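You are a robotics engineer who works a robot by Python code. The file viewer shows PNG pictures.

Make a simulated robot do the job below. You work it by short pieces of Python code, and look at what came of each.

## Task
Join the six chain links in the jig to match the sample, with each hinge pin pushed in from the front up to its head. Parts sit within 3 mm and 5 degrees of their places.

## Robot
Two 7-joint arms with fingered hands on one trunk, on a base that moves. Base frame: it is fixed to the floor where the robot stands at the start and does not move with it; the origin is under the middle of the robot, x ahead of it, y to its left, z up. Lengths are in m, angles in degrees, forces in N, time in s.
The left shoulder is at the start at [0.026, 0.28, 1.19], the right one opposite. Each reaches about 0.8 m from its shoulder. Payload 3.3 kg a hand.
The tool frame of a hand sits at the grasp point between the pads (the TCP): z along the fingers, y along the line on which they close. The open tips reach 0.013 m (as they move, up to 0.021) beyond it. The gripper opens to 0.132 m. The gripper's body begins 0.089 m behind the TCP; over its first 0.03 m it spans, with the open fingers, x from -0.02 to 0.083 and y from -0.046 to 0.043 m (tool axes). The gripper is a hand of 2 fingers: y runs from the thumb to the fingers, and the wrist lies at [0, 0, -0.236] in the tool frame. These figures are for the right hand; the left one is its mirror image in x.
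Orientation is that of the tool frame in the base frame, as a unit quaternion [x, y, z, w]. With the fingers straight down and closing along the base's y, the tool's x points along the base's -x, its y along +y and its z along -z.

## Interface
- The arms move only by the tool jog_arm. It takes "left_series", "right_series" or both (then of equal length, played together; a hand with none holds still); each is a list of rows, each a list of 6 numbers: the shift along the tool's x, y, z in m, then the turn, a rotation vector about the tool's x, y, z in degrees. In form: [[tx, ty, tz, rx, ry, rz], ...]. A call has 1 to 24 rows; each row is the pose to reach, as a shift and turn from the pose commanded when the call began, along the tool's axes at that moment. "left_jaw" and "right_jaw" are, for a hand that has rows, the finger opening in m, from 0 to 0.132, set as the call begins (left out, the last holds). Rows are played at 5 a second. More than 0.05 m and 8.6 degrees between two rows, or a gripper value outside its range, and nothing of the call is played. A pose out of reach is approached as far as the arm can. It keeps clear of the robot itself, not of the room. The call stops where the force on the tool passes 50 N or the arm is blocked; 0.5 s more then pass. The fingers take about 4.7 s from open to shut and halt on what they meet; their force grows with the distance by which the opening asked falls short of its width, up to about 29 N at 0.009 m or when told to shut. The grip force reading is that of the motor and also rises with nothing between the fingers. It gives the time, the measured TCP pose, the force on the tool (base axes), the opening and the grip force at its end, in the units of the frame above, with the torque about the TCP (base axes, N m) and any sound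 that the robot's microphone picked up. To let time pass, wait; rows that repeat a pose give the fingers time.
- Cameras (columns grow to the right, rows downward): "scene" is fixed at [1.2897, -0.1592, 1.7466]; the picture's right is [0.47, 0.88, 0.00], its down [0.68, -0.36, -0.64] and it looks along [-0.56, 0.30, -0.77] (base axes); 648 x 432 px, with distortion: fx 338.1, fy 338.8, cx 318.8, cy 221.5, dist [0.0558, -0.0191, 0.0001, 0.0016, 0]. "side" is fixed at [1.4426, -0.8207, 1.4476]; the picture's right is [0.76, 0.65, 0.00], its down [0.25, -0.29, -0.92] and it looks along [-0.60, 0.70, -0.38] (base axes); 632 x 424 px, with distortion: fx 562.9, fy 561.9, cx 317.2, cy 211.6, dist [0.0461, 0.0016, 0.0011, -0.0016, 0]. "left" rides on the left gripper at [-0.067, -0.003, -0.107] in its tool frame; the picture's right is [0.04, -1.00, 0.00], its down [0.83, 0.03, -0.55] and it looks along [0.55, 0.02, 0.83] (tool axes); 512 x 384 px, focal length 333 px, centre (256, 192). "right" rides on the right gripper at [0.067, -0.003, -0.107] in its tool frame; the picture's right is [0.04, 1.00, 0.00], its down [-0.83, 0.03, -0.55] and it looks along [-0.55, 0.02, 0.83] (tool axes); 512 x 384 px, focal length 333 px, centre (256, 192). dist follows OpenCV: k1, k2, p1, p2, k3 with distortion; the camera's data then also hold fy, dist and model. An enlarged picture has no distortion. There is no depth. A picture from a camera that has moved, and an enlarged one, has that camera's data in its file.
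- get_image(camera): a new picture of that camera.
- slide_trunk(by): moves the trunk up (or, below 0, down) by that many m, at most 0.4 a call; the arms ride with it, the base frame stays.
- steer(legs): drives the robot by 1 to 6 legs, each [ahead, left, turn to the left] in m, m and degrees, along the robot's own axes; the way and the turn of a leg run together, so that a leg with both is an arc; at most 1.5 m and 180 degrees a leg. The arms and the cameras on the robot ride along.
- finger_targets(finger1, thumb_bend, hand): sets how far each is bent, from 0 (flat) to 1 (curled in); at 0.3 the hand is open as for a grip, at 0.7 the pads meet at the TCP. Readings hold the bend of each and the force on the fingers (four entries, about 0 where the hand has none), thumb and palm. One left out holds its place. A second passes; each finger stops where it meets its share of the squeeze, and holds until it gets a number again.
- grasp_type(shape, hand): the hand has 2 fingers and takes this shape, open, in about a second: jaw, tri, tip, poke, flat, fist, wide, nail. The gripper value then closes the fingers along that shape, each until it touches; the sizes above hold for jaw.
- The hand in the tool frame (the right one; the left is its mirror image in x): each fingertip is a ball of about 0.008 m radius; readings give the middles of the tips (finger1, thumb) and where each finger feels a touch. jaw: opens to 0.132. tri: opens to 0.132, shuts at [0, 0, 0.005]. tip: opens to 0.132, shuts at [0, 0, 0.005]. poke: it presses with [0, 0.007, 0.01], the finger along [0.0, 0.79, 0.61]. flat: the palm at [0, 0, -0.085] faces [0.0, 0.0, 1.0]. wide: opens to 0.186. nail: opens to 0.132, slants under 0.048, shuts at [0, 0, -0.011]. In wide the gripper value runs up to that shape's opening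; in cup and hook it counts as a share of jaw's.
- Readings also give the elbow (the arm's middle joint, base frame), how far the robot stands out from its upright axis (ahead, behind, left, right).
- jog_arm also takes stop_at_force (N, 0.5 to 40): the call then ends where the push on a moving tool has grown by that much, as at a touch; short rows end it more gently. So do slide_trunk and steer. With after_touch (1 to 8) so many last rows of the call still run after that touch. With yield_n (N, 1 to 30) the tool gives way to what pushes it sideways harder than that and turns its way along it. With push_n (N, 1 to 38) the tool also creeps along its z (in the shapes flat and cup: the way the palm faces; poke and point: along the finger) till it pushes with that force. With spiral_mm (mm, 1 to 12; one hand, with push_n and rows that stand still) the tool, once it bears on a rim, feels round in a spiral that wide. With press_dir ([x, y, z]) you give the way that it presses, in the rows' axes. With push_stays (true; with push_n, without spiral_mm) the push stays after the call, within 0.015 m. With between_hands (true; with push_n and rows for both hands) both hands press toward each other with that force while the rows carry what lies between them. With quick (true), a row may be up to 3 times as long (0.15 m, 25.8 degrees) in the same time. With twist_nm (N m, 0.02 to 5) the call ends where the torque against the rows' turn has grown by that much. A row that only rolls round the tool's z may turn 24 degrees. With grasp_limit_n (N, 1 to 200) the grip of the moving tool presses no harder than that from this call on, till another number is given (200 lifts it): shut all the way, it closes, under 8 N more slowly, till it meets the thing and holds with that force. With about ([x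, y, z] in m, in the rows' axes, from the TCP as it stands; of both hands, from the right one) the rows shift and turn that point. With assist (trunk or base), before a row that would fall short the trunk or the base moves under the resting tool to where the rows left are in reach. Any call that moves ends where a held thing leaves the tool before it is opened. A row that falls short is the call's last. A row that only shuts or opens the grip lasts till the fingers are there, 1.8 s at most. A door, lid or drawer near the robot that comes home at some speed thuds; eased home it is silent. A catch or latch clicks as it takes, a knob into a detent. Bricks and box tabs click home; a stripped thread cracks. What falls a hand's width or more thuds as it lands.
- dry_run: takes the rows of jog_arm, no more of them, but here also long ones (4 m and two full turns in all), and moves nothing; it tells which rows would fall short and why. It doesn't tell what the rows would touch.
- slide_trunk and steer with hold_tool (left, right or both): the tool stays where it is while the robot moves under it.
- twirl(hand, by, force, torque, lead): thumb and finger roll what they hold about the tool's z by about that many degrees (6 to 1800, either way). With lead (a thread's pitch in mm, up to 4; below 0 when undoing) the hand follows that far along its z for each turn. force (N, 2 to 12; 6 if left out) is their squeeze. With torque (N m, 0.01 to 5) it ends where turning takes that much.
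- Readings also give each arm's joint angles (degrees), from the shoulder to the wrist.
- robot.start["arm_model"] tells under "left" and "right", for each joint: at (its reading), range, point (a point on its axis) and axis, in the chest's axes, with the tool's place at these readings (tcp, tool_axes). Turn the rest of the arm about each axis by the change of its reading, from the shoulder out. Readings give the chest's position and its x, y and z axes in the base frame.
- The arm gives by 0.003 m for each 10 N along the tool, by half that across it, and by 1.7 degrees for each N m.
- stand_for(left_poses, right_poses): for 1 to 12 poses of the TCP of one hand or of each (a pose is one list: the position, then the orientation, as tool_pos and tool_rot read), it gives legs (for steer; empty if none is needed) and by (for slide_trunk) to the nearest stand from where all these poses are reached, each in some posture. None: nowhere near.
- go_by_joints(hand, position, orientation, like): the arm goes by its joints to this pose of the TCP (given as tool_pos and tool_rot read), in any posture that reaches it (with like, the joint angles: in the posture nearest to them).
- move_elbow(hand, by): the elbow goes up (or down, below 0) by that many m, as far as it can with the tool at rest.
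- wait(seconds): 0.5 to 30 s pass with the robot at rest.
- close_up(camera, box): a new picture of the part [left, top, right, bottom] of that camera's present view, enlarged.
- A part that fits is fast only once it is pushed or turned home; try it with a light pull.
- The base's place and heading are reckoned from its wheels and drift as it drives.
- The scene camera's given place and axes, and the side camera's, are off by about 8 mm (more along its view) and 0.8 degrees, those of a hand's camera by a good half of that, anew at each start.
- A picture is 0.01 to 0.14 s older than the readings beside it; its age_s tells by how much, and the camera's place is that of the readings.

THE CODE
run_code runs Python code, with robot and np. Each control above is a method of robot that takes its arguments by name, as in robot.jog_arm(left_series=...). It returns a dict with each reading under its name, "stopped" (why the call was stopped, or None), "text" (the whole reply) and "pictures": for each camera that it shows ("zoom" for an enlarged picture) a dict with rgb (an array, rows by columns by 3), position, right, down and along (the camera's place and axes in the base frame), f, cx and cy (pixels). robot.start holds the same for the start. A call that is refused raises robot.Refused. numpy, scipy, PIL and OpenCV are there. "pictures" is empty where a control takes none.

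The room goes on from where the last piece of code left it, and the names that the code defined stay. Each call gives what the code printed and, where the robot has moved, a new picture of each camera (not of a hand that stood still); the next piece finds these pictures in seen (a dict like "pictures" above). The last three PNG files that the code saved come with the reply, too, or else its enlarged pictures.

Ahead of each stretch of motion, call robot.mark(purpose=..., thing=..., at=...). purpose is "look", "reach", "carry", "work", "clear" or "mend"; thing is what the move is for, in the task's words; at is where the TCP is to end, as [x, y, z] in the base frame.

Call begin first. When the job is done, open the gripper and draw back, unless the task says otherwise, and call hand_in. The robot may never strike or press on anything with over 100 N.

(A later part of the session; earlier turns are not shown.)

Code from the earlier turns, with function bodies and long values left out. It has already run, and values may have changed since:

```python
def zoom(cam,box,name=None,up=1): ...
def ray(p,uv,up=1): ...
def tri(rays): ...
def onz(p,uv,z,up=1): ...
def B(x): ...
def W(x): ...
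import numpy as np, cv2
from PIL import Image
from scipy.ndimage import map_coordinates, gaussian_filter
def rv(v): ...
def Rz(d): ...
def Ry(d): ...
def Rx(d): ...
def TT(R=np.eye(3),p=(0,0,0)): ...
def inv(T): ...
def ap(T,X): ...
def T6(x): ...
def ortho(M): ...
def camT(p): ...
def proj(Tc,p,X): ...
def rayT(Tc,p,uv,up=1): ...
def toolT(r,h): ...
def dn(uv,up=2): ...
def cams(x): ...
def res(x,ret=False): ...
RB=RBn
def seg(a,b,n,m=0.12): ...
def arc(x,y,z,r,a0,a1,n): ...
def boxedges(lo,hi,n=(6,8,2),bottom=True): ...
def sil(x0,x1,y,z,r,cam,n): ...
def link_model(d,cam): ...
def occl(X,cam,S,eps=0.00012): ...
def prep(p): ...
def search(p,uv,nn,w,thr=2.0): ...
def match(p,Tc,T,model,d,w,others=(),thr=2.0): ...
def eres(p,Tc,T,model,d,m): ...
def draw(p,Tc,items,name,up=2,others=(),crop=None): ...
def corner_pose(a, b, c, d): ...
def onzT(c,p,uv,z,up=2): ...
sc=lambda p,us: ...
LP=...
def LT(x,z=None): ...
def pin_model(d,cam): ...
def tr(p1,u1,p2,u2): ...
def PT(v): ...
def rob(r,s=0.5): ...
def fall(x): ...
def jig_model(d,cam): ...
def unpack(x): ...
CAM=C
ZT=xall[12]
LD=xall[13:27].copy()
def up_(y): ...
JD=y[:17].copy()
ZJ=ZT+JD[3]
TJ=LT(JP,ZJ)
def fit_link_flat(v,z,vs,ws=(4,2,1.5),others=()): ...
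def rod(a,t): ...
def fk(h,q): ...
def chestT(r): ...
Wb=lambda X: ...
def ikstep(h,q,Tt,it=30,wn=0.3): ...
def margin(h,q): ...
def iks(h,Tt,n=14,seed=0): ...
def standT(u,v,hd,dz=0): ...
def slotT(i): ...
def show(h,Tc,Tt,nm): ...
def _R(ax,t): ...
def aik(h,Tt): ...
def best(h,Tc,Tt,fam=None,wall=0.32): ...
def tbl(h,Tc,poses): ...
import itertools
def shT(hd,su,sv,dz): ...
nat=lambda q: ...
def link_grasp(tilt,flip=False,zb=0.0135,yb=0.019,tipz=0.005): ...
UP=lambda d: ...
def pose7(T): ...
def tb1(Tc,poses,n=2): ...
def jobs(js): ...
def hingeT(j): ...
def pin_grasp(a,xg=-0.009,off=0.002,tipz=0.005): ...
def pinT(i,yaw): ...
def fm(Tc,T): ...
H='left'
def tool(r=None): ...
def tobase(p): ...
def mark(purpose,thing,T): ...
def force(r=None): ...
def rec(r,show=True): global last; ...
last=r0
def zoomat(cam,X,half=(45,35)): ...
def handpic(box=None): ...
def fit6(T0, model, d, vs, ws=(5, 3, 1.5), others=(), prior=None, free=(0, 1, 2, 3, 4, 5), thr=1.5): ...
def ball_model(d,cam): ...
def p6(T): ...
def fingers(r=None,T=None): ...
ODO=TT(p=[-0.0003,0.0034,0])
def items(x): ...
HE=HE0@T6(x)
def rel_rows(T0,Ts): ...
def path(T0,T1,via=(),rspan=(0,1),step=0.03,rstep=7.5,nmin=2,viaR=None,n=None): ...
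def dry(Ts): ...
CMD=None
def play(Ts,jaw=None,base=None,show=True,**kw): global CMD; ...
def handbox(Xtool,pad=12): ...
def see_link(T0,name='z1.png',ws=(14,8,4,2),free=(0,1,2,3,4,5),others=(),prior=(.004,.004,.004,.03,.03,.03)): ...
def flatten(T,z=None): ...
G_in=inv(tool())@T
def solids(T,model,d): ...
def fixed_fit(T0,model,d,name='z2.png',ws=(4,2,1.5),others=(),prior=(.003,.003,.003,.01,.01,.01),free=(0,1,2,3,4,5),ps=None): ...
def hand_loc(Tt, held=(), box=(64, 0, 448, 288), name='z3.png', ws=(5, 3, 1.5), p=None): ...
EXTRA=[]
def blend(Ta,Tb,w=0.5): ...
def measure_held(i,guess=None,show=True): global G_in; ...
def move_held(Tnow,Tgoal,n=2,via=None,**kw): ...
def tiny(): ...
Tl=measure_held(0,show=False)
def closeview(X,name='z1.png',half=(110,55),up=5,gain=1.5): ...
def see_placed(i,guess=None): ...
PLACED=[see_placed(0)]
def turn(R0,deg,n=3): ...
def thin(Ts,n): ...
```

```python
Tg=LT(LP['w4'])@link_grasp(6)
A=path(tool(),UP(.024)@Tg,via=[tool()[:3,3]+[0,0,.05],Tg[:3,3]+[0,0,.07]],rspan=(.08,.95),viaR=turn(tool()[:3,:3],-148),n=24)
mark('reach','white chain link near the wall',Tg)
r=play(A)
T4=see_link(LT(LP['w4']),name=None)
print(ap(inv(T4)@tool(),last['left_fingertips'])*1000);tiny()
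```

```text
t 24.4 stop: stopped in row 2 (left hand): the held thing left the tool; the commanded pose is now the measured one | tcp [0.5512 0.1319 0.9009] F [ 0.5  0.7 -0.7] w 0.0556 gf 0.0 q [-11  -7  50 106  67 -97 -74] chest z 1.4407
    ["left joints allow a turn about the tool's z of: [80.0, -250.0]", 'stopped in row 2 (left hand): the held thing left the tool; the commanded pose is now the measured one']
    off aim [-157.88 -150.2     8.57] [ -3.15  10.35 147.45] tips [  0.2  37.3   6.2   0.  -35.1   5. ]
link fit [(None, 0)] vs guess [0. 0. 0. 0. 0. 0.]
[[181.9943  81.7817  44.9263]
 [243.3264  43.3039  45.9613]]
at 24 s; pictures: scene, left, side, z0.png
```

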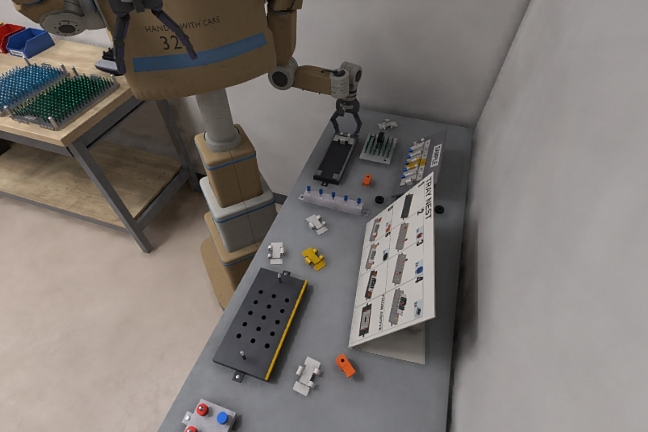

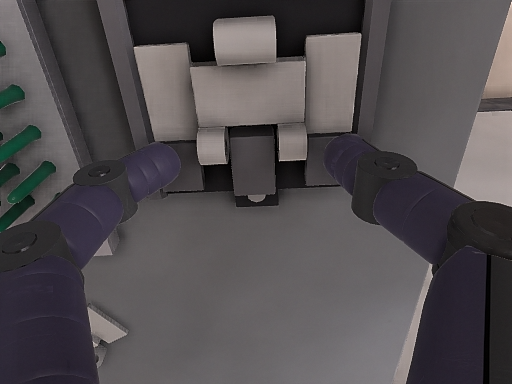

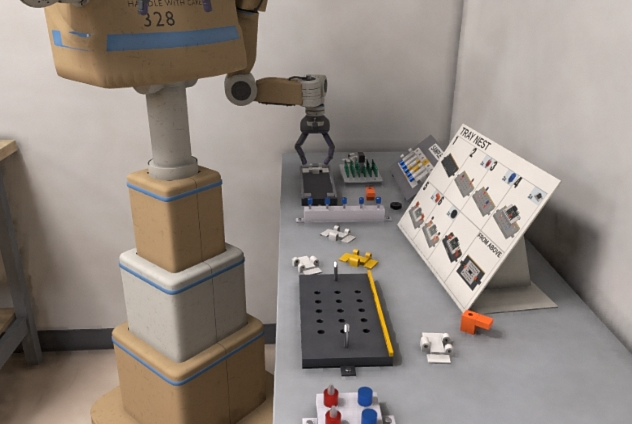

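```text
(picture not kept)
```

```python
A=path(tool(),UP(.024)@Tg,via=[tool()[:3,3]+[0,0,.04],Tg[:3,3]+[0,0,.07]],rspan=(.05,.95),viaR=turn(tool()[:3,:3],-148),n=24)
r=play(A)
T4=see_link(LT(LP['w4']),name=None)
print(ap(inv(T4)@tool(),last['left_fingertips'])*1000);tiny()
```

```text
t 30.2 stop: None | tcp [0.7094 0.282  0.891 ] F [-0.7 -0.  -0.2] w 0.054 gf 0.2 q [   2   28   89   52  -26  -81 -167] chest z 1.4406
    ["left joints allow a turn about the tool's z of: [140.0, -360.0]"]
    off aim [ 0.26 -0.07 -1.33] [-0.07 -0.11  0.26] tips [ -0.5  35.1   5.3   0.5 -36.3   5.1]
link fit [(0.23, 232)] vs guess [ 0.51  0.27 -0.63 -0.26  0.13  0.06]
[[ 34.3361  18.4358  36.5749]
 [-37.0672  19.1539  36.7933]]
at 30 s; pictures: scene, left, side, z0.png
```

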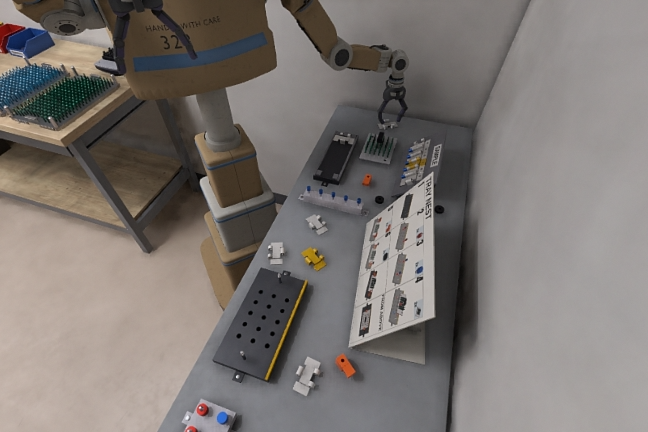

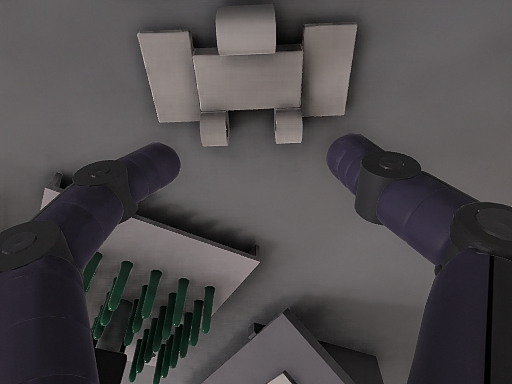

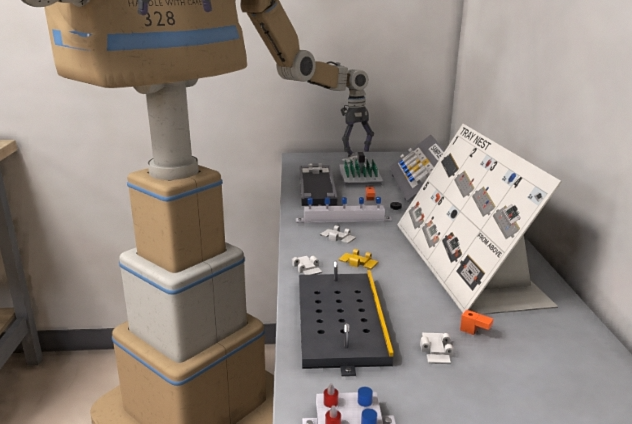

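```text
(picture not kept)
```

```python
lib13=r'''
def grip_link(Tl,tilt,zb=0.0148,yb=0.0182):
    global G_in
    F=flatten(Tl);F[2,3]=(F[2,3]+ZT)/2
    Tg=F@link_grasp(tilt,zb=zb,yb=yb,tipz=0.0052)
    r=play(path(CMD,Tg,n=4),base=CMD,stop_at_force=6)
    T=see_link(F,name=None,ws=(10,4,2));tp=ap(inv(T)@tool(),last['left_fingertips'])*1000;print('tips in link',tp.round(1).ravel())
    c=tp.mean(0)
    if r['stopped'] or not(13.4<c[2]<16.4) or abs(c[1]-18.5)>2.2 or abs(c[0])>2.5: print('NOT CLOSED');return False
    r=play([CMD],base=CMD,jaw=0.0,grasp_limit_n=15)
    T=see_link(T,name=None,ws=(10,4,2));print('tips in link',(ap(inv(T)@tool(),last['left_fingertips'])*1000).round(1).ravel());G_in=inv(tool())@T
    return True
'''
exec(lib13)
ok=grip_link(T4,6);tiny()
out=[]
for su,sv,dz in itertools.product((0.18,0.22,0.26,0.30),(-0.26,-0.22,-0.18,-0.14,-0.1),(0.25,)):
    Tc=shT(-43.7,su,sv,dz)
    row=[min(best('left',Tc,T@link_grasp(t_),nat)[0] for T in Ts_) for Ts_,t_ in (((slotT(1),UP(.04)@slotT(1)),-5),((slotT(2),UP(.04)@slotT(2)),0),((LT(LP['w1']),UP(.07)@LT(LP['w1'])),10),((slotT(3),UP(.04)@slotT(3)),0),((LT(LP['y']),UP(.07)@LT(LP['y'])),10))]
    out.append((round(min(row[:3])),su,sv,dz,np.round(row).tolist()))
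for o in sorted(out,reverse=True)[:8]:print(o)
```

```text
t 31.9 stop: None | tcp [0.7074 0.283  0.8692] F [ 0.  -0.1 -0.5] w 0.054 gf 0.0 q [  -1   32   86   42  -31  -72 -161] chest z 1.4402
    ["left joints allow a turn about the tool's z of: [50.0, -360.0]"]
    off aim [-0.96  0.78 -0.3 ] [ 0.02 -0.03  0.2 ] tips [ -0.5  35.1   5.3   0.5 -36.3   5.1]
link fit [(0.26, 221)] vs guess [ 0.53 -0.65 -0.02 -0.26  0.15  0.03]
tips in link [ 34.9  17.2  14.5 -36.5  18.   14.7]
t 33.2 stop: None | tcp [0.7078 0.2833 0.8692] F [0.3 0.1 0.1] w 0.0382 gf 15.4 q [  -1   32   86   42  -31  -72 -161] chest z 1.4402
    ['left_mean force: [0.02, 0.02, 0.23]', 'left_touch: [[-0.0006, 0.0221, 0.0053], [-0.0014, -0.0224, 0.005]]', 'right_mean force: [-0.01, 0.0, -0.03]', "left joints allow a turn about the tool's z of: [50.0, -360.0]"]
    off aim [-0.54  1.07 -0.3 ] [ 0.02 -0.03  0.2 ] tips [  0.5  26.1   4.5   0.  -26.1   4. ]
link fit [(0.27, 200)] vs guess [-0.27 -0.51  1.03  1.9   0.26  0.05]
tips in link [ 25.6  19.   13.9 -26.6  18.4  14. ]
(25, 0.3, -0.26, 0.25, [34.0, 25.0, 26.0, 20.0, 19.0])
(25, 0.26, -0.22, 0.25, [32.0, 25.0, 26.0, 20.0, 29.0])
(24, 0.22, -0.18, 0.25, [32.0, 26.0, 24.0, 22.0, -1.0])
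(22, 0.22, -0.14, 0.25, [26.0, 22.0, 27.0, 18.0, -1.0])
(20, 0.26, -0.18, 0.25, [24.0, 20.0, 21.0, 19.0, -1.0])
(19, 0.3, -0.22, 0.25, [25.0, 19.0, 26.0, 17.0, 23.0])
(19, 0.22, -0.1, 0.25, [21.0, 19.0, 32.0, 20.0, -1.0])
(19, 0.18, -0.14, 0.25, [35.0, 30.0, 19.0, 26.0, -1.0])
at 33 s; pictures: scene, left, side, z0.png
```

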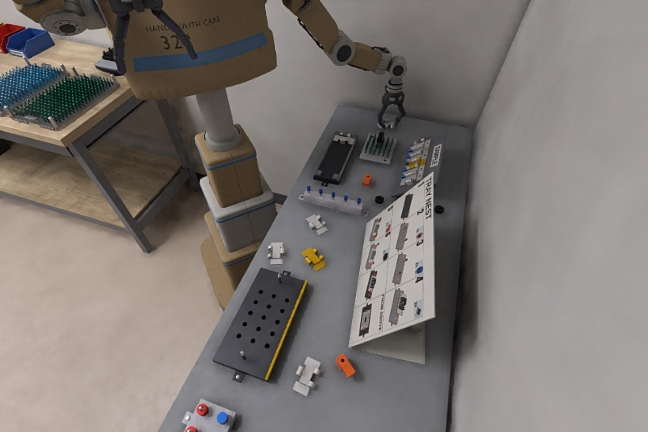

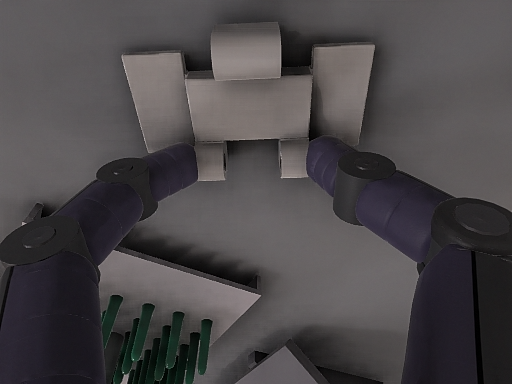

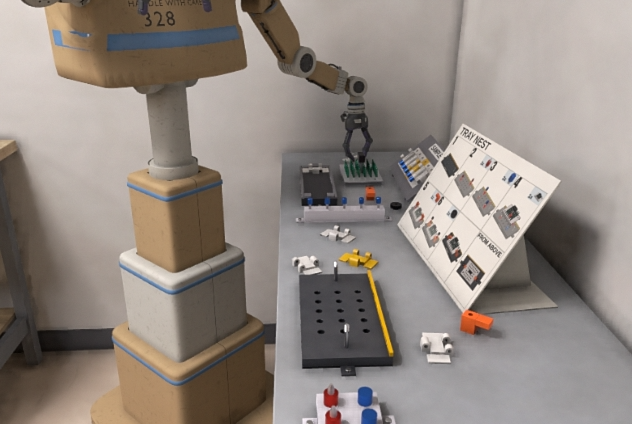

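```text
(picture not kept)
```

```python
mark('carry','white chain link to the second place in the jig',slotT(1)@inv(G_in))
sh=ap(ODO@chestT(last),[0.0167,0.28,0]);shift=np.array([0.24,-0.19,0])-[sh[0],sh[1],0];print(sh,shift)
T1=slotT(1)@link_grasp(0);T1[:3,3]=[0.683,0.297,0.958]
Ts=path(CMD,T1,via=[CMD[:3,3]+[0,0,.06]],rspan=(.12,1),viaR=turn(CMD[:3,:3],148),n=24)
r=play(Ts,base=CMD)
T=see_link(tool()@G_in,name=None,prior=(.004,.004,.004,.2,.03,.03));G_in=inv(tool())@T;print(p6(T))
def drive(shift,turn_=0,**kw):
    global CMD
    d=Rz(-last['robot x, y, heading'][2])@RB@np.array(shift);CMD=None
    return rec(robot.steer(legs=[[float(d[0]),float(d[1]),float(turn_)]],**kw))
if not r['stopped'] and T[2,3]>0.925:
    r=drive(shift)
tiny()
```

```text
[0.3735 0.0363 1.4396] [-0.1335 -0.2263  0.    ]
t 38.3 stop: None | tcp [0.6832 0.2991 0.9578] F [ 1.2 -0.2  0.6] w 0.0374 gf 14.9 q [  2  23  78  76  19 -99 -54] chest z 1.4401
    ['left_touch: [[0.0002, 0.0222, 0.005], [-0.0002, -0.0216, 0.0041]]', "left joints allow a turn about the tool's z of: [200.0, -280.0]"]
    off aim [ 0.17  2.06 -0.2 ] [ 0.    0.   -0.14] tips [  0.5  26.1   4.5   0.  -26.1   4. ]
link fit [(0.24, 201)] vs guess [ 0.12  0.8  -1.26  4.75  0.01 -0.13]
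[683.56 280.29 939.77   0.39   0.36  -0.43]
t 40.8 stop: None | tcp [0.5463 0.0734 0.9572] F [ 0.3  0.2 -1.1] w 0.0374 gf 15.5 q [  2  23  78  76  19 -99 -54] chest z 1.4404
    ['left_touch: [[0.0, 0.0227, 0.0054], [0.0, -0.0217, 0.0043]]']
at 41 s; pictures: scene, right, left, side, z0.png
```

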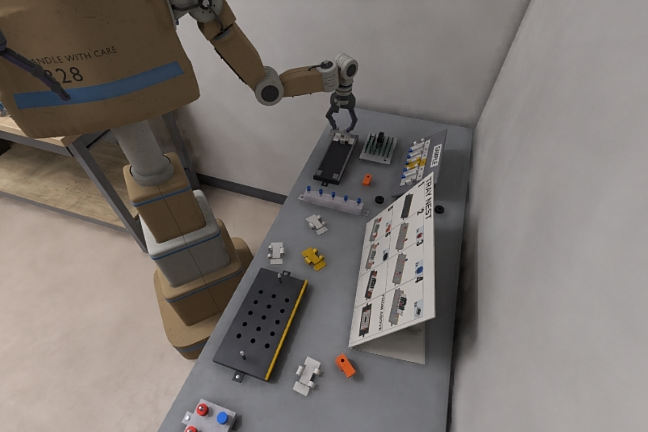

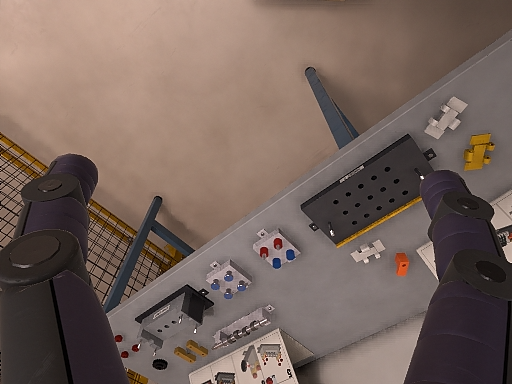

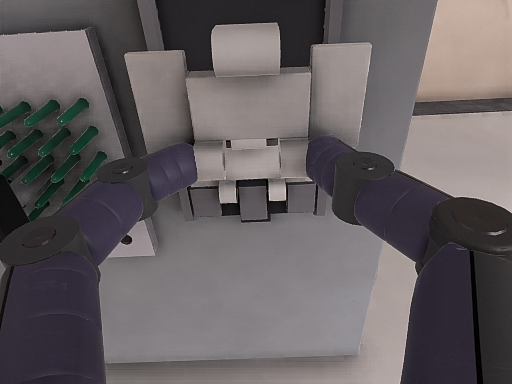

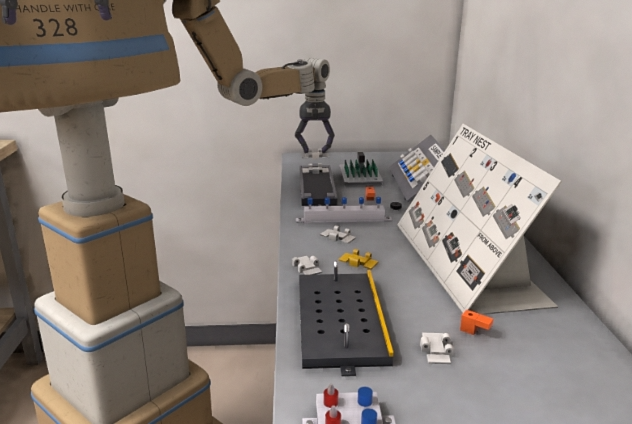

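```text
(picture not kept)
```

```python
lib14=r'''
def coarse(items,ps,rng=0.012,others=()):
    g=np.arange(-rng,rng+1e-6,0.0005);D=np.array([[a,b,0] for a in g for b in g]);sc=np.zeros(len(D))
    for c in CAM:
        p=ps[c];G=gaussian_filter(prep(p),(1,1,0));gy,gx=np.gradient(G,axis=(0,1))
        for T,model,d in items:
            cam=ap(inv(T),CAM[c][:3,3]);X,Tg,S=model(d,cam);vis=~occl(X,cam,S)
            for To,So in others: vis&=~occl(ap(inv(To)@T,X),ap(inv(To),CAM[c][:3,3]),So)
            Xw=ap(T,X[vis]);tg=proj(CAM[c],p,ap(T,X[vis]+1e-4*Tg[vis]))-proj(CAM[c],p,Xw);tg/=np.linalg.norm(tg,axis=1)[:,None]
            uv=proj(CAM[c],p,Xw[None]+D[:,None]).round().astype(int);u=np.clip(uv[...,0],0,G.shape[1]-1);v=np.clip(uv[...,1],0,G.shape[0]-1)
            sc+=np.minimum(np.sqrt(((-gx[v,u]*tg[None,:,1,None]+gy[v,u]*tg[None,:,0,None])**2).mean(-1)),10).sum(1)
    return D[sc.argmax()]
def fix_odo_link():
    global ODO,G_in
    T=see_link(tool()@G_in,name=None,ws=(8,4,2),prior=(.004,.004,.004,.2,.03,.03));G_in=inv(tool())@T
    ps={c:zoomat(c,T[:3,3]) for c in CAM};d=coarse([(T,link_model,LD)],ps,others=[fingers()]);ODO=TT(p=d)@ODO;T=tool()@G_in
    Tf,e=fixed_fit(T,link_model,LD,None,others=[fingers()],ps=ps);print('coarse',d*1000,'fine',p6(inv(T)@Tf),e)
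    ODO=TT(p=np.r_[(Tf[:3,3]-T[:3,3])[:2],0])@ODO
'''
exec(lib14)
fix_odo_link();Tl=measure_held(1,show=False)
hand_loc(tool(),[(G_in,link_model,LD)]);
```

```text
link fit [(0.24, 206)] vs guess [ 0.01 -0.04 -0.01  0.11 -0.04 -0.04]
coarse [ 2.5 -1.   0. ] fine [ 0.01 -1.81  1.77  0.67 -0.37 -0.32] [(0.23, 200), (0.41, 228)]
link fit [(0.25, 205)] vs guess [-0.   -0.   -0.   -0.06 -0.    0.  ]
 read  [ -3.64 -21.72  66.45   0.59   0.26  -0.32] 
 fixed [ -3.59 -22.03  68.35   1.17   0.05  -0.52] [(0.23, 194), (0.4, 220)] 
 hand  [ -2.9  -21.84  68.61   0.59   0.27  -0.38] [89, 123]
at 41 s; pictures: z3.png
```

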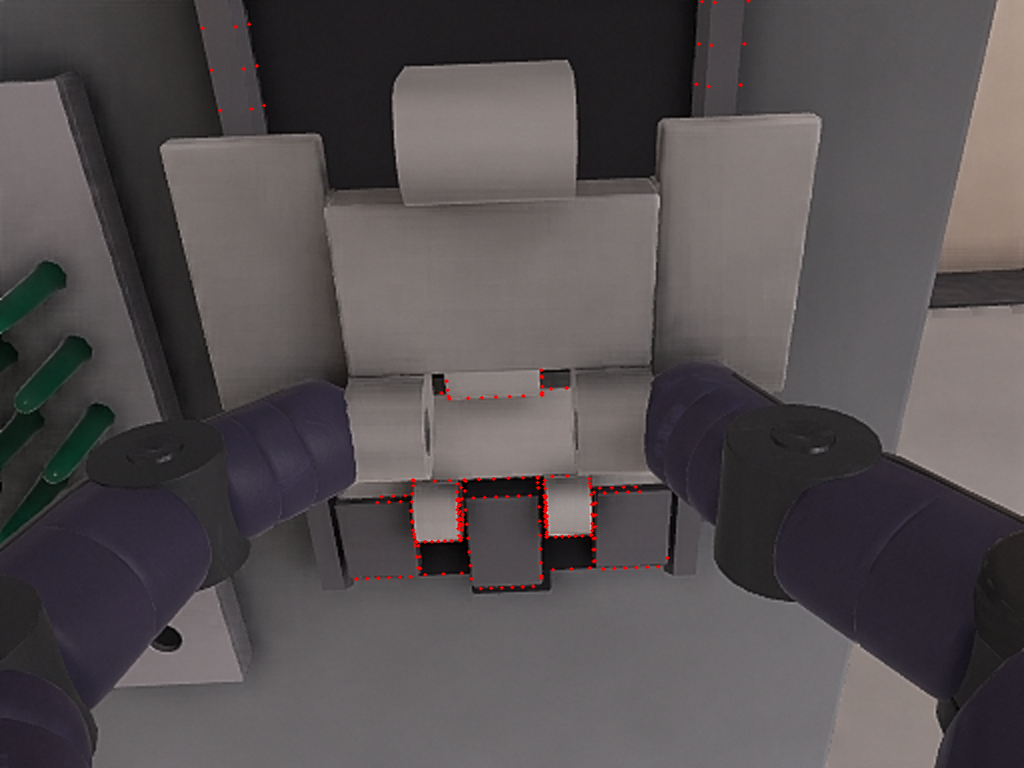

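```python
def goal(i,dz=0,dv=0):
    nb=inv(slotT(i-1))@PLACED[i-1];k=ap(nb,[0,-0.019,0])
    return slotT(i)@TT(p=[k[0],k[1]+0.019+dv,dz])
r=move_held(Tl,goal(1,0.021,-0.0005),n=7,via=[0,0,0.02])
Tl=measure_held(1,show=False);print('vs goal',p6(inv(goal(1))@Tl));tiny()
```

```text
t 42.4 stop: None | tcp [0.5522 0.0939 0.9094] F [-0.3 -0.6 -0.5] w 0.0374 gf 15.6 q [  4  28  85  58  15 -86 -57] chest z 1.4404
    ['left_touch: [[0.0008, 0.0221, 0.0056], [-0.0007, -0.0222, 0.0039]]', "left joints allow a turn about the tool's z of: [290.0, -320.0]"]
    off aim [ 0.48  1.47 -0.03] [-0.1   0.11  0.16] tips [  0.5  26.1   4.5   0.  -26.1   4. ]
link fit [(0.23, 208)] vs guess [-0.    0.01 -0.02  0.03 -0.01  0.03]
 read  [-0.06  1.33 18.95 -0.36  0.2   0.32] 
 fixed [ 0.39  0.65 20.52  0.54 -0.14 -0.32] [(0.22, 200), (0.39, 218)] 
 hand  [ 0.77  0.41 21.12 -0.37  0.21  0.28] [80, 120]
vs goal [ 0.74  0.32 20.82  0.08  0.03 -0.02]
at 42 s; pictures: scene, left, side, z0.png
```

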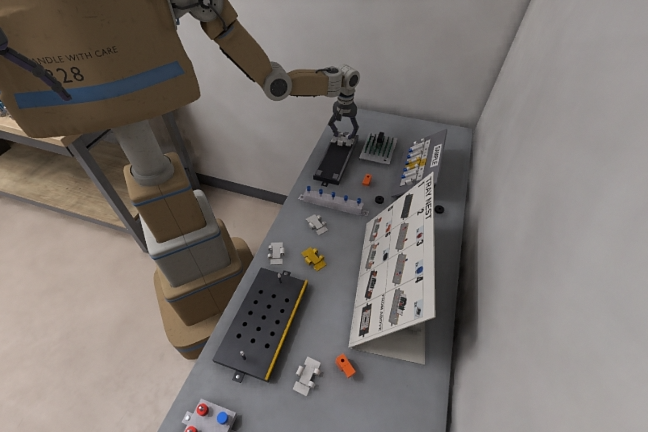

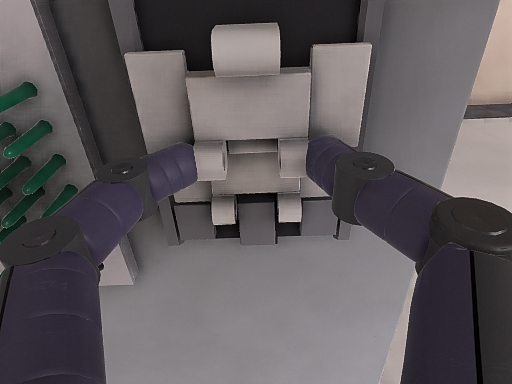

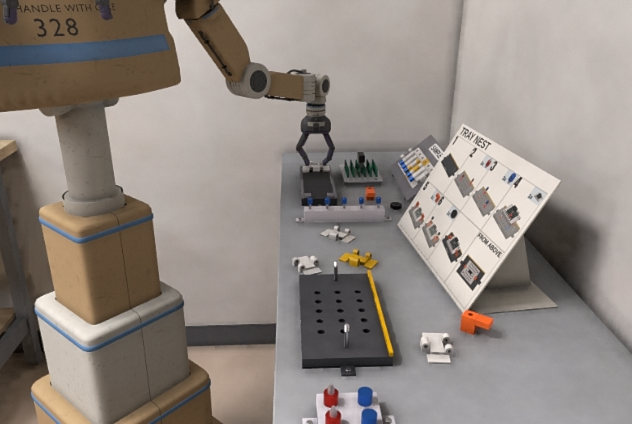

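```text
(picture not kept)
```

```python
def shift_held(Tnow,Tgoal,n=3,lead=True,**kw):
    # translation only, taken at the fork; the sideways part is done first
    d=ap(Tgoal,[0,0.019,0.004])-ap(Tnow,[0,0.019,0.004]);T0=tool()
    Ts=[TT(p=[d[0]*(1 if lead else k/n),d[1]*(1 if lead else k/n),d[2]*k/n])@T0 for k in range(1,n+1)]
    print('shift',(d*1000).round(2));return play(Ts,**kw)
r=shift_held(Tl,goal(1,0.0187,-0.0005),n=3)
Tl=measure_held(1,show=False);print('vs goal',p6(inv(goal(1))@Tl));tiny()
```

```text
shift [-0.75 -0.81 -2.15]
t 43.3 stop: None | tcp [0.5517 0.0918 0.9073] F [ 0.3 -0.8  0. ] w 0.0374 gf 15.4 q [  4  27  85  58  15 -86 -56] chest z 1.4404
    ['left_touch: [[0.0007, 0.0232, 0.0062], [-0.0003, -0.0213, 0.004]]', "left joints allow a turn about the tool's z of: [290.0, -320.0]"]
    off aim [ 0.23 -1.32  0.05] [ 0.11  0.05 -0.  ] tips [  0.4  27.2   4.9  -0.6 -25.1   4.6]
link fit [(0.28, 207)] vs guess [ 0.42  0.09 -0.14  0.43  0.51  0.05]
 read  [-0.17 -0.68 16.67  0.17  0.77  0.37] 
 fixed [ 0.04  0.72 17.44  0.85  0.39 -0.13] [(0.21, 198), (0.43, 206)] 
 hand  [ 0.58  0.24 18.07  0.18  0.78  0.32] [83, 124]
vs goal [ 0.47  0.27 17.75  0.51  0.59  0.09]
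at 43 s; pictures: scene, side, z0.png
```

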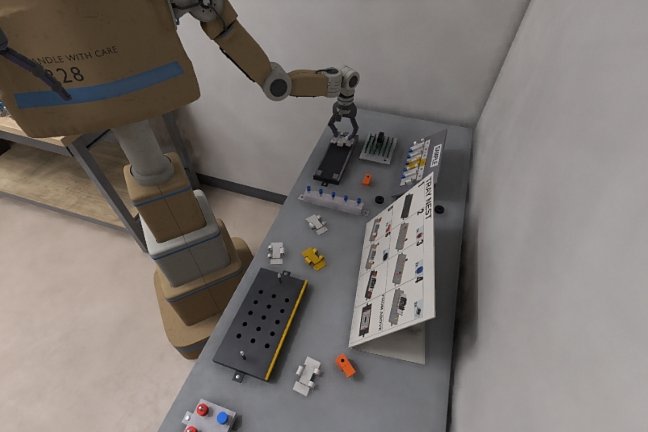

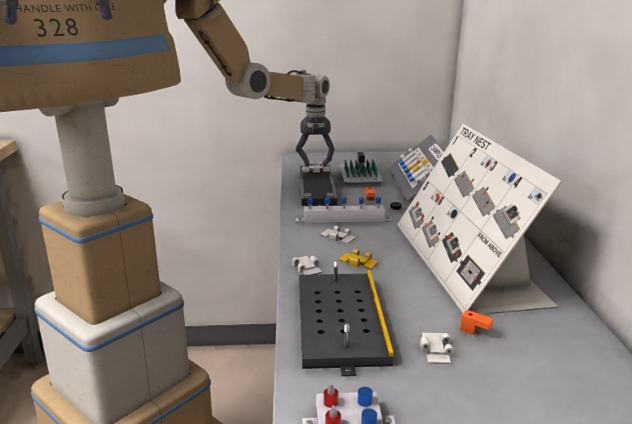

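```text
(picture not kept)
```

```python
lib15=r'''
def rel_fit(i,name='z1.png'):
    # held link against its neighbour, both in one enlarged hand picture
    Tt,_=hand_loc(tool(),[(G_in,link_model,LD)],name=None,ws=(7,4,2))
    p=handpic([168,112,344,244]);Tc=Tt@HE;F=fingers(T=Tt)
    Th,e1=fit6(Tt@G_in,link_model,LD,[(p,Tc)],(4,2),[F],free=(0,1))
    Tn,e2=fit6(PLACED[i-1],link_model,LD,[(p,Tc)],(4,2),[F,solids(Th,link_model,LD),solids(TJ,jig_model,JD)]+[solids(P_,link_model,LD) for P_ in PLACED[:i-1]],free=(0,1))
    print('fork against knuckle',(ap(inv(Tn)@Th,[0,0.019,0.0])-[0,-0.019,0]).round(5)*1000,p6(inv(Tn)@Th)[3:],e1,e2)
    if name: draw(p,Tc,[(Th,link_model,LD),(Tn,link_model,LD)],name,2,[F])
    return PLACED[i-1]@inv(Tn)@Th
'''
exec(lib15)
Tr=rel_fit(1)
```

```text
fork against knuckle [ 0.69  0.07 18.12] [0.18 0.78 0.53] [(0.34, 83)] [(0.7, 122)]
at 43 s; pictures: z1.png
```

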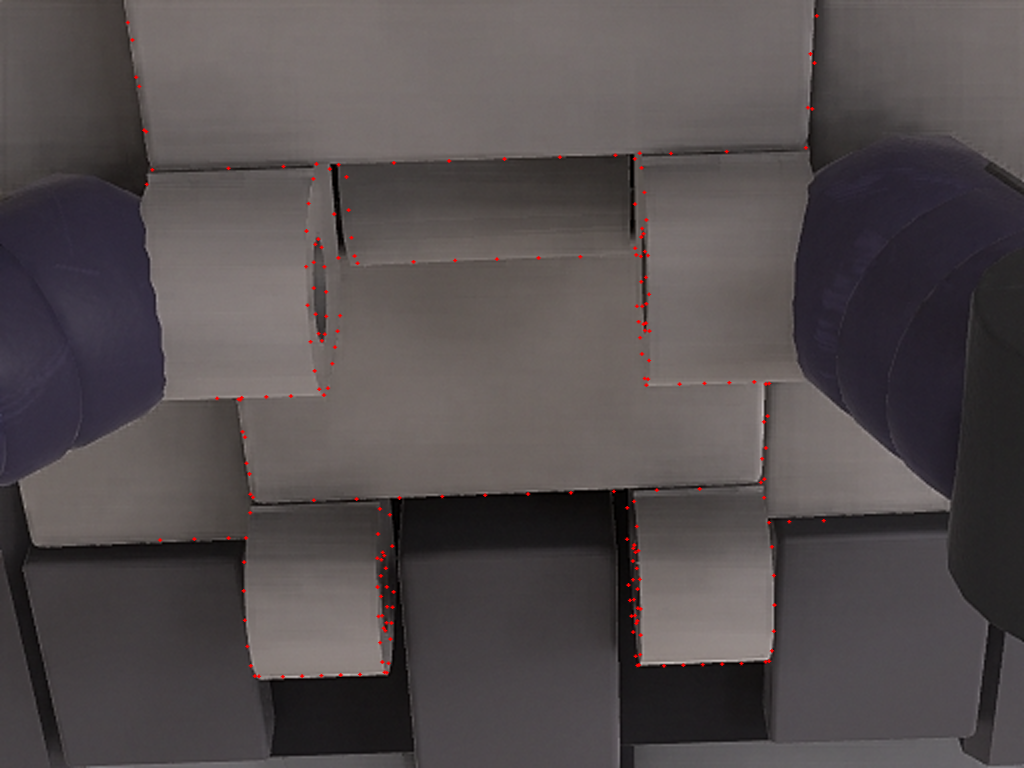

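```python
HE=TT(Rz(0.42))@HE;G_in=TT(Rz(0.42))@G_in
lib15=lib15.replace("PLACED[:i-1]],free=(0,1))","PLACED[:i-1]],free=(0,1,5))");exec(lib15)
Tr=rel_fit(1,None)
def nudge(d,n=3,**kw):
    T0=tool();d=np.array(d)/1000
    return play([TT(p=d*k/n)@T0 for k in range(1,n+1)],**kw)
r=nudge([-0.1,-0.5,-12.5],n=4,stop_at_force=4)
Tl=measure_held(1,show=False);print('vs goal',p6(inv(goal(1))@Tl));Tr=rel_fit(1,None);tiny()
```

```text
fork against knuckle [ 0.22  0.37 17.73] [ 0.2   0.76 -0.33] [(0.34, 83)] [(0.48, 133)]
t 44.6 stop: None | tcp [0.552  0.0921 0.8951] F [ 0.7 -0.5 -0.3] w 0.0374 gf 15.1 q [  5  28  85  54  14 -83 -56] chest z 1.4404
    ['left_touch: [[-0.0004, 0.023, 0.0054], [0.0004, -0.0204, 0.004]]', "left joints allow a turn about the tool's z of: [290.0, -310.0]"]
    off aim [0.45 0.86 0.3 ] [0. 0. 0.] tips [  0.4  27.2   4.9  -0.6 -25.1   4.6]
link fit [(0.3, 202)] vs guess [-0.01 -0.03  0.08 -0.02 -0.03  0.01]
 read  [ 0.03 -0.36  4.55  0.15  0.72 -0.04] 
 fixed [-0.3  -0.76  5.75  0.68  0.36 -0.19] [(0.21, 189), (0.41, 214)] 
 hand  [-0.2  -0.47  5.74  0.18  0.74 -0.09] [86, 138]
vs goal [-0.09 -0.83  5.74  0.43  0.55 -0.14]
fork against knuckle [-0.1  -0.61  5.72] [ 0.18  0.73 -0.2 ] [(0.29, 86)] [(0.37, 119)]
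at 45 s; pictures: scene, left, side, z0.png
```

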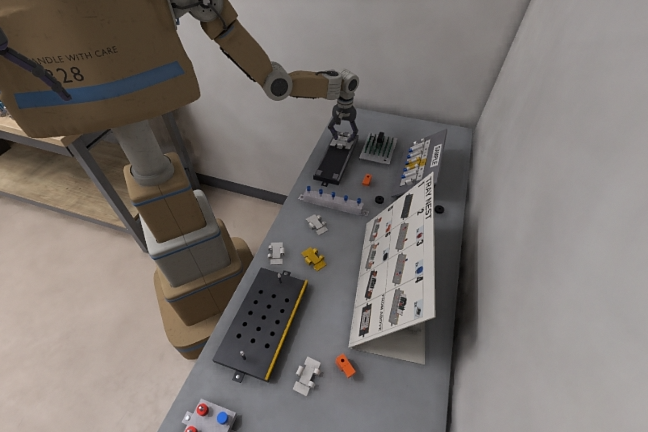

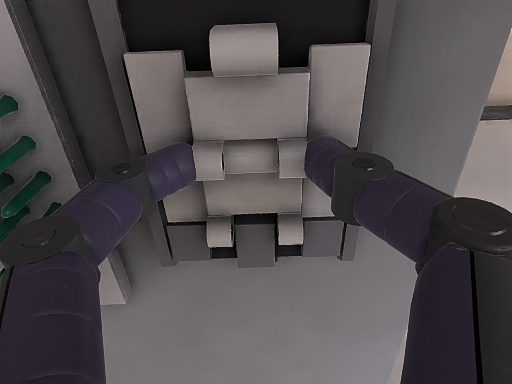

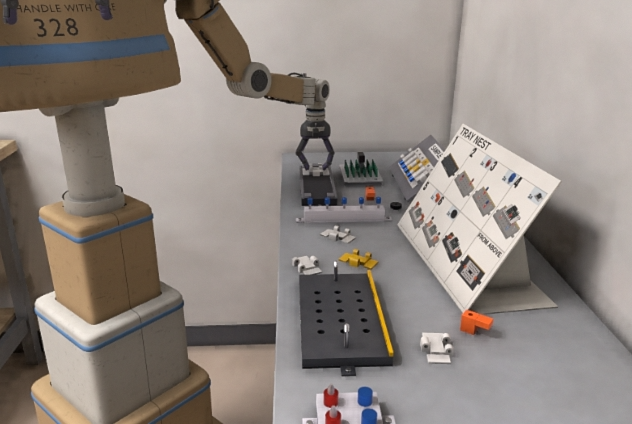

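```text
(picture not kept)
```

```python
r=nudge([0.1,0.7,-4.8],n=3,stop_at_force=4)
Tl=measure_held(1,show=False);e=p6(inv(goal(1))@Tl);print('vs goal',e);Tr=rel_fit(1,None);tiny()
```

```text
t 45.5 stop: None | tcp [0.552  0.0927 0.8917] F [-0.7 -1.3 -0.5] w 0.0374 gf 14.8 q [  5  29  86  52  14 -81 -56] chest z 1.4404
    ['left_touch: [[0.0003, 0.0235, 0.0058], [0.0004, -0.0207, 0.0038]]', "left joints allow a turn about the tool's z of: [290.0, -310.0]"]
    off aim [-0.11 -0.13  1.4 ] [0. 0. 0.] tips [  0.4  27.2   4.9  -0.6 -25.1   4.6]
link fit [(0.3, 201)] vs guess [-0.02  0.04 -0.01  0.38  0.08  0.01]
 read  [ 0.01  0.25  1.14  0.53  0.81 -0.04] 
 fixed [-0.14  0.8   0.75  0.72  0.57  0.02] [(0.25, 181), (0.39, 217)] 
 hand  [-0.01  1.03  0.86  0.56  0.8  -0.04] [84, 139]
vs goal [ 0.09  0.71  0.8   0.64  0.69 -0.01]
fork against knuckle [0.15 0.79 1.07] [0.56 0.8  0.09] [(0.34, 83)] [(0.39, 108)]
at 46 s; pictures: scene, left, side, z0.png
```

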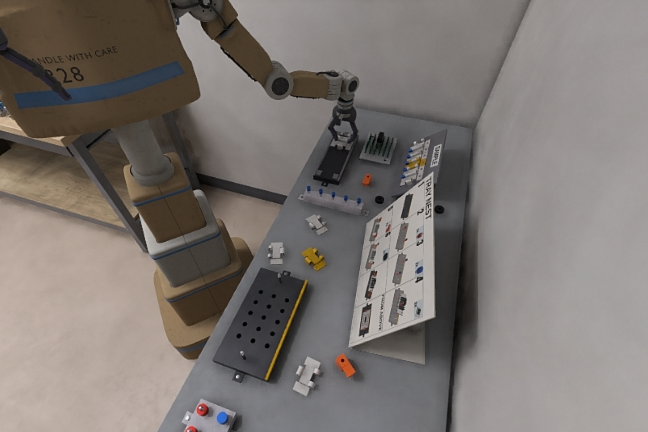

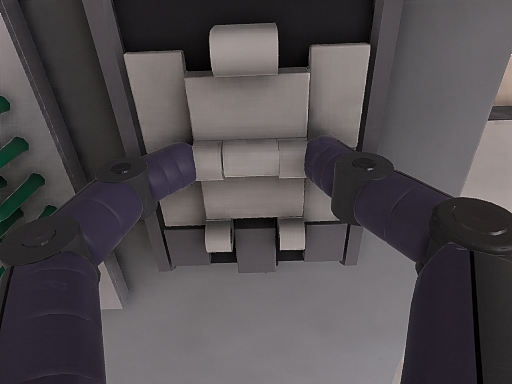

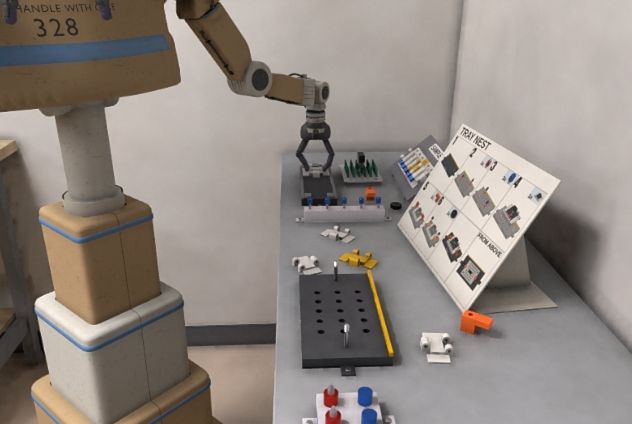

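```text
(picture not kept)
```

```python
lib16=r'''
def survey(n,name=None,hand=True):
    # joint flat fit of the links in the jig from the two fixed cameras
    global PLACED
    ps={c:zoomat(c,TJ[:3,3]) for c in CAM};F=[fingers(),solids(TJ,jig_model,JD)]+EXTRA
    for ws in ((3,2),(1.5,)):
        for i in range(n):
            o=F+[solids(P_,link_model,LD) for j,P_ in enumerate(PLACED) if abs(j-i)==1]
            PLACED[i],e=fixed_fit(flatten(PLACED[i],ZJ),link_model,LD,None,ws=ws,others=o,free=(0,1,5),ps=ps)
            if len(ws)==1:
                Tf,_=fixed_fit(PLACED[i],link_model,LD,None,ws=(3,1.5),others=o,ps=ps)
                print('link',i,p6(inv(slotT(i))@PLACED[i])[[0,1,5]],e,'free',p6(inv(slotT(i))@Tf))
def release(i,Tl,what,dv=0):
    mark('clear',what,tool())
    r=nudge([0,dv,0],n=1,jaw=0.054)
    del PLACED[i:];PLACED.append(Tl);survey(i+1)
'''
exec(lib16)
release(1,Tl,'second chain link',-0.4)
Tg=LT(LP['w1'])@link_grasp(12);Tp=slotT(2)@link_grasp(3)
A=path(tool(),UP(.024)@Tg,via=[tool()[:3,3]+[0,0,.055],[0.585,-0.2,0.955],Tg[:3,3]+[0,0,.085]],rspan=(.1,.9));print(len(A),np.array([T[:3,3] for T in A]).round(3))
Bp=path(Tg,UP(.022)@Tp,via=[Tg[:3,3]+[0,0,.095],[0.58,-0.15,0.96],Tp[:3,3]+[0,0,.045]],rspan=(.1,.9))
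dry(thin(A,10)+[Tg]+thin(Bp,12)+[Tp]);tiny()
```

```text
t 46.5 stop: None | tcp [0.5515 0.0923 0.8907] F [ 0.   0.  -0.1] w 0.0534 gf 0.0 q [  5  28  86  53  14 -81 -56] chest z 1.4404
    ["left joints allow a turn about the tool's z of: [290.0, -310.0]"]
    off aim [-0.49  0.04 -1.  ] [0. 0. 0.] tips [  0.6  34.9   4.5   0.1 -34.9   5.3]
link 0 [0.13 0.36 0.32] [(0.31, 101), (0.32, 153)] free [ 0.25  0.27  0.05 -0.05  0.16  0.65]
link 1 [-0.21  0.29  0.22] [(0.27, 227), (0.41, 231)] free [-0.22  0.39 -0.01  0.24  0.01  0.25]
18 [[ 0.552  0.091  0.901]
 [ 0.553  0.081  0.917]
 [ 0.556  0.056  0.933]
 [ 0.559  0.028  0.942]
 [ 0.562 -0.001  0.946]
 [ 0.566 -0.031  0.949]
 [ 0.569 -0.06   0.951]
 [ 0.572 -0.09   0.951]
 [ 0.576 -0.119  0.952]
 [ 0.579 -0.149  0.953]
 [ 0.583 -0.178  0.954]
 [ 0.586 -0.208  0.954]
 [ 0.59  -0.238  0.954]
 [ 0.593 -0.267  0.954]
 [ 0.597 -0.295  0.945]
 [ 0.599 -0.313  0.922]
 [ 0.599 -0.317  0.902]
 [ 0.599 -0.317  0.892]]
every row is in reach
left fingertips at the last pose, as now bent (base frame): [[0.387, 0.443, 0.886], [0.336, 0.395, 0.886]]
at 47 s; pictures: scene, left, side, z0.png
```

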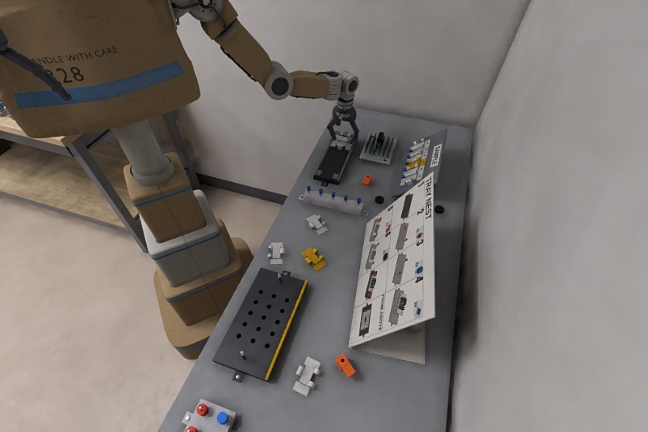

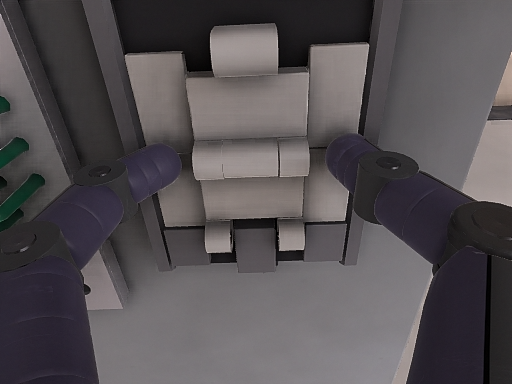

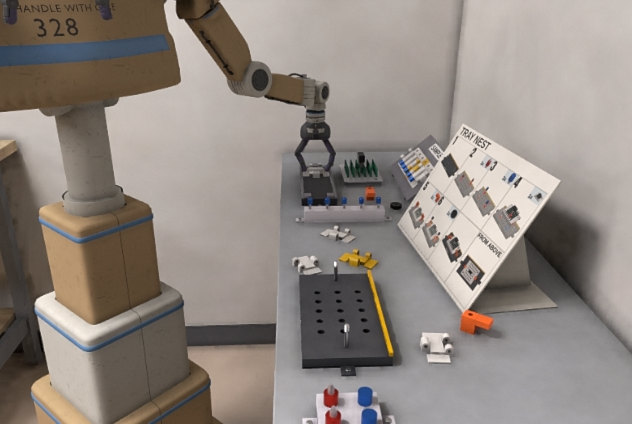

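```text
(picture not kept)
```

```python
mark('reach','white chain link next to the pin block',Tg)
r=play(A)
if not r['stopped']:
    T1_=see_link(LT(LP['w1']),name=None,ws=(20,10,4,2))
    print(ap(inv(T1_)@tool(),last['left_fingertips'])*1000)
    e=p6(inv(LT(LP['w1']))@T1_)
    if abs(e[:3]).max()<5 and abs(e[3:]).max()<1.2: ok=grip_link(T1_,12)
tiny()
```

```text
t 50.6 stop: None | tcp [ 0.599  -0.3181  0.8938] F [-0.1 -0.4  0.4] w 0.0536 gf 0.1 q [ 12  12   2  74  15 -86 -14] chest z 1.44
    ["left joints allow a turn about the tool's z of: [310.0, -330.0]"]
    off aim [-0.47 -0.79  1.55] [-0.08  0.1   0.07] tips [  0.6  34.9   4.5   0.1 -34.9   5.3]
link fit [(0.29, 237)] vs guess [ 0.99  1.28  0.68 -0.23  0.32  0.09]
[[ 33.8279  17.1015  39.2273]
 [-35.9666  16.8135  37.9746]]
t 51.9 stop: None | tcp [ 0.6004 -0.3184  0.8709] F [ 0.2 -1.  -0.2] w 0.0536 gf 0.1 q [ 13  11   3  67  14 -81 -14] chest z 1.44
    ["left joints allow a turn about the tool's z of: [310.0, -330.0]"]
    off aim [-0.13 -0.94  0.82] [-0.08  0.1  -0.03] tips [  0.6  34.9   4.5   0.1 -34.9   5.3]
link fit [(0.25, 213)] vs guess [ 0.42 -1.05 -0.54 -0.19  0.34 -0.04]
tips in link [ 34.8  18.8  17.2 -35.   18.5  15.9]
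NOT CLOSED
at 52 s; pictures: scene, left, side, z0.png
```

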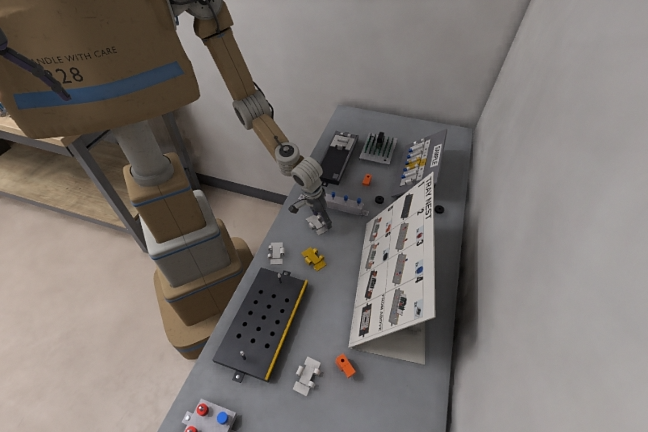

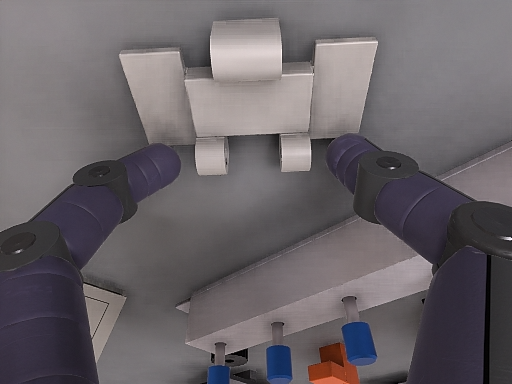

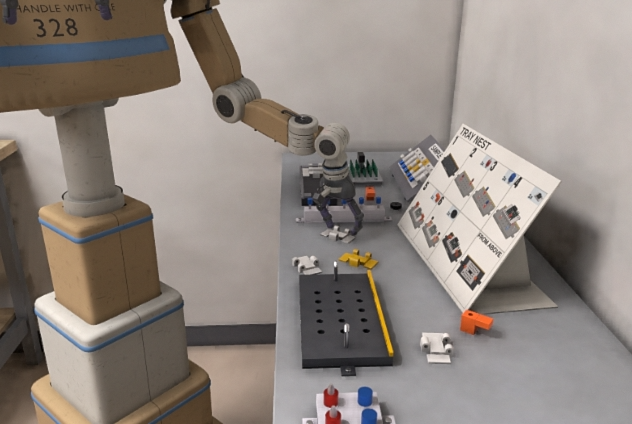

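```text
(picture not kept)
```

```python
lib17=r'''
def close_link(F,zb=14.6,yb=18.2):
    global G_in
    T=see_link(F,name=None,ws=(10,4,2));tp=ap(inv(T)@tool(),[[0,0,0.0052]])[0]*1000;print('pinch point in link',tp.round(1))
    d=np.array([0,yb,zb])-tp
    if abs(d).max()>3: print('NOT CLOSED');return False
    d[abs(d)<0.5]=0
    r=nudge(T[:3,:3]@d,n=1,jaw=0.0,grasp_limit_n=15)
    if r[H+'_gripper_force']<13: r=play([tool()],jaw=0.0)
    T=see_link(T,name=None,ws=(10,4,2));print('tips in link',(ap(inv(T)@tool(),last['left_fingertips'])*1000).round(1).ravel());G_in=inv(tool())@T
    return 0.035<r[H+'_grip_width']<0.042 and r[H+'_gripper_force']>12
def grip_link(Tl,tilt):
    F=flatten(Tl);Tg=F@link_grasp(tilt,zb=0.0146,yb=0.0182,tipz=0.0052)
    r=play(path(tool(),Tg,n=4),stop_at_force=6)
    return (not r['stopped']) and close_link(F)
def droop(deg): return TT(p=[0,0.019,0.014])@TT(Rx(deg))@TT(p=[0,-0.019,-0.014])
def check(i):
    global Tl,Tr
    Tl=measure_held(i,show=False);print('vs goal',p6(inv(goal(i))@Tl));Tr=rel_fit(i,None);Tl=blend(Tl,Tr,0.4)
    e=(ap(inv(goal(i))@Tl,[0,0.019,0.0])-[0,0.019,0])*1000;print('=> fork offset',e.round(2));return e
'''
exec(lib17)
ok=close_link(flatten(T1_))
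if ok:
    Tp=goal(2,0.023,-0.0003)@inv(G_in@droop(5));Tg=tool()
    mark('carry','white chain link to the third place in the jig',goal(2)@inv(G_in))
    r=play(path(Tg,Tp,via=[Tg[:3,3]+[0,0,.095],[0.58,-0.15,0.965],Tp[:3,3]+[0,0,.03]],rspan=(.1,.9)))
    e=check(2)
tiny()
```

```text
link fit [(0.25, 213)] vs guess [ 0.42 -1.04 -0.88 -0.19  0.33 -0.05]
pinch point in link [-0.1 18.3 16.2]
t 52.6 stop: None | tcp [ 0.6012 -0.3193  0.8695] F [-0.4  0.7  0.7] w 0.0396 gf 0.0 q [ 13  11   3  67  14 -81 -14] chest z 1.44
    ['left_touch: [[-0.0002, 0.0229, 0.0051], [-0.0006, -0.0197, 0.0054]]', "left joints allow a turn about the tool's z of: [310.0, -330.0]"]
    off aim [ 0.81 -0.9   0.23] [0. 0. 0.] tips [  0.   29.8   5.4  -0.1 -28.    5.4]
t 53.3 stop: None | tcp [ 0.6008 -0.3182  0.869 ] F [ 1.1 -0.7  0.7] w 0.0374 gf 14.9 q [ 13  11   3  67  14 -80 -14] chest z 1.44
    ['left_mean force: [-0.11, 0.22, 0.36]', 'left_touch: [[-0.0014, 0.0229, 0.005], [-0.0005, -0.0206, 0.0054]]', 'right_mean force: [-0.03, 0.06, 0.3]', "left joints allow a turn about the tool's z of: [310.0, -330.0]"]
    off aim [-0.45  1.12 -0.5 ] [0. 0. 0.] tips [  0.2  27.3   5.1   0.2 -25.3   4.4]
link fit [(0.29, 189)] vs guess [ 1.86 -0.06  0.19  1.49  0.06 -0.09]
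tips in link [ 25.5  19.4  14.  -27.1  19.2  14.3]
t 57.3 stop: None | tcp [0.5514 0.0535 0.9149] F [0.2 0.2 0.2] w 0.0373 gf 14.8 q [  1  17  73  75  17 -88 -47] chest z 1.4397
    ['left_touch: [[0.0, 0.0228, 0.0048], [0.0004, -0.0199, 0.0038]]', "left joints allow a turn about the tool's z of: [290.0, -340.0]"]
    off aim [ 0.51 -0.63  0.43] [-0.16 -0.32 -0.52] tips [ -0.3  27.    5.    0.2 -25.3   4.4]
link fit [(0.25, 209)] vs guess [-0.19  2.51 -2.52 10.81  0.09 -0.34]
 read  [ 0.14  0.42 22.47  5.65 -0.27 -0.84] 
 fixed [-0.57  0.56 23.51  6.63 -0.59 -0.97] [(0.2, 194), (0.3, 241)] 
 hand  [-0.63  0.72 24.39  5.68 -0.27 -0.8 ] [102, 162, 88]
vs goal [-0.47  0.35 23.95  6.16 -0.43 -0.89]
fork against knuckle [-0.28  0.16 26.2 ] [ 5.69 -0.27 -0.97] [(0.31, 92)] [(0.29, 87)]
=> fork offset [-0.22  0.21 26.07]
at 57 s; pictures: scene, left, side, z0.png
```

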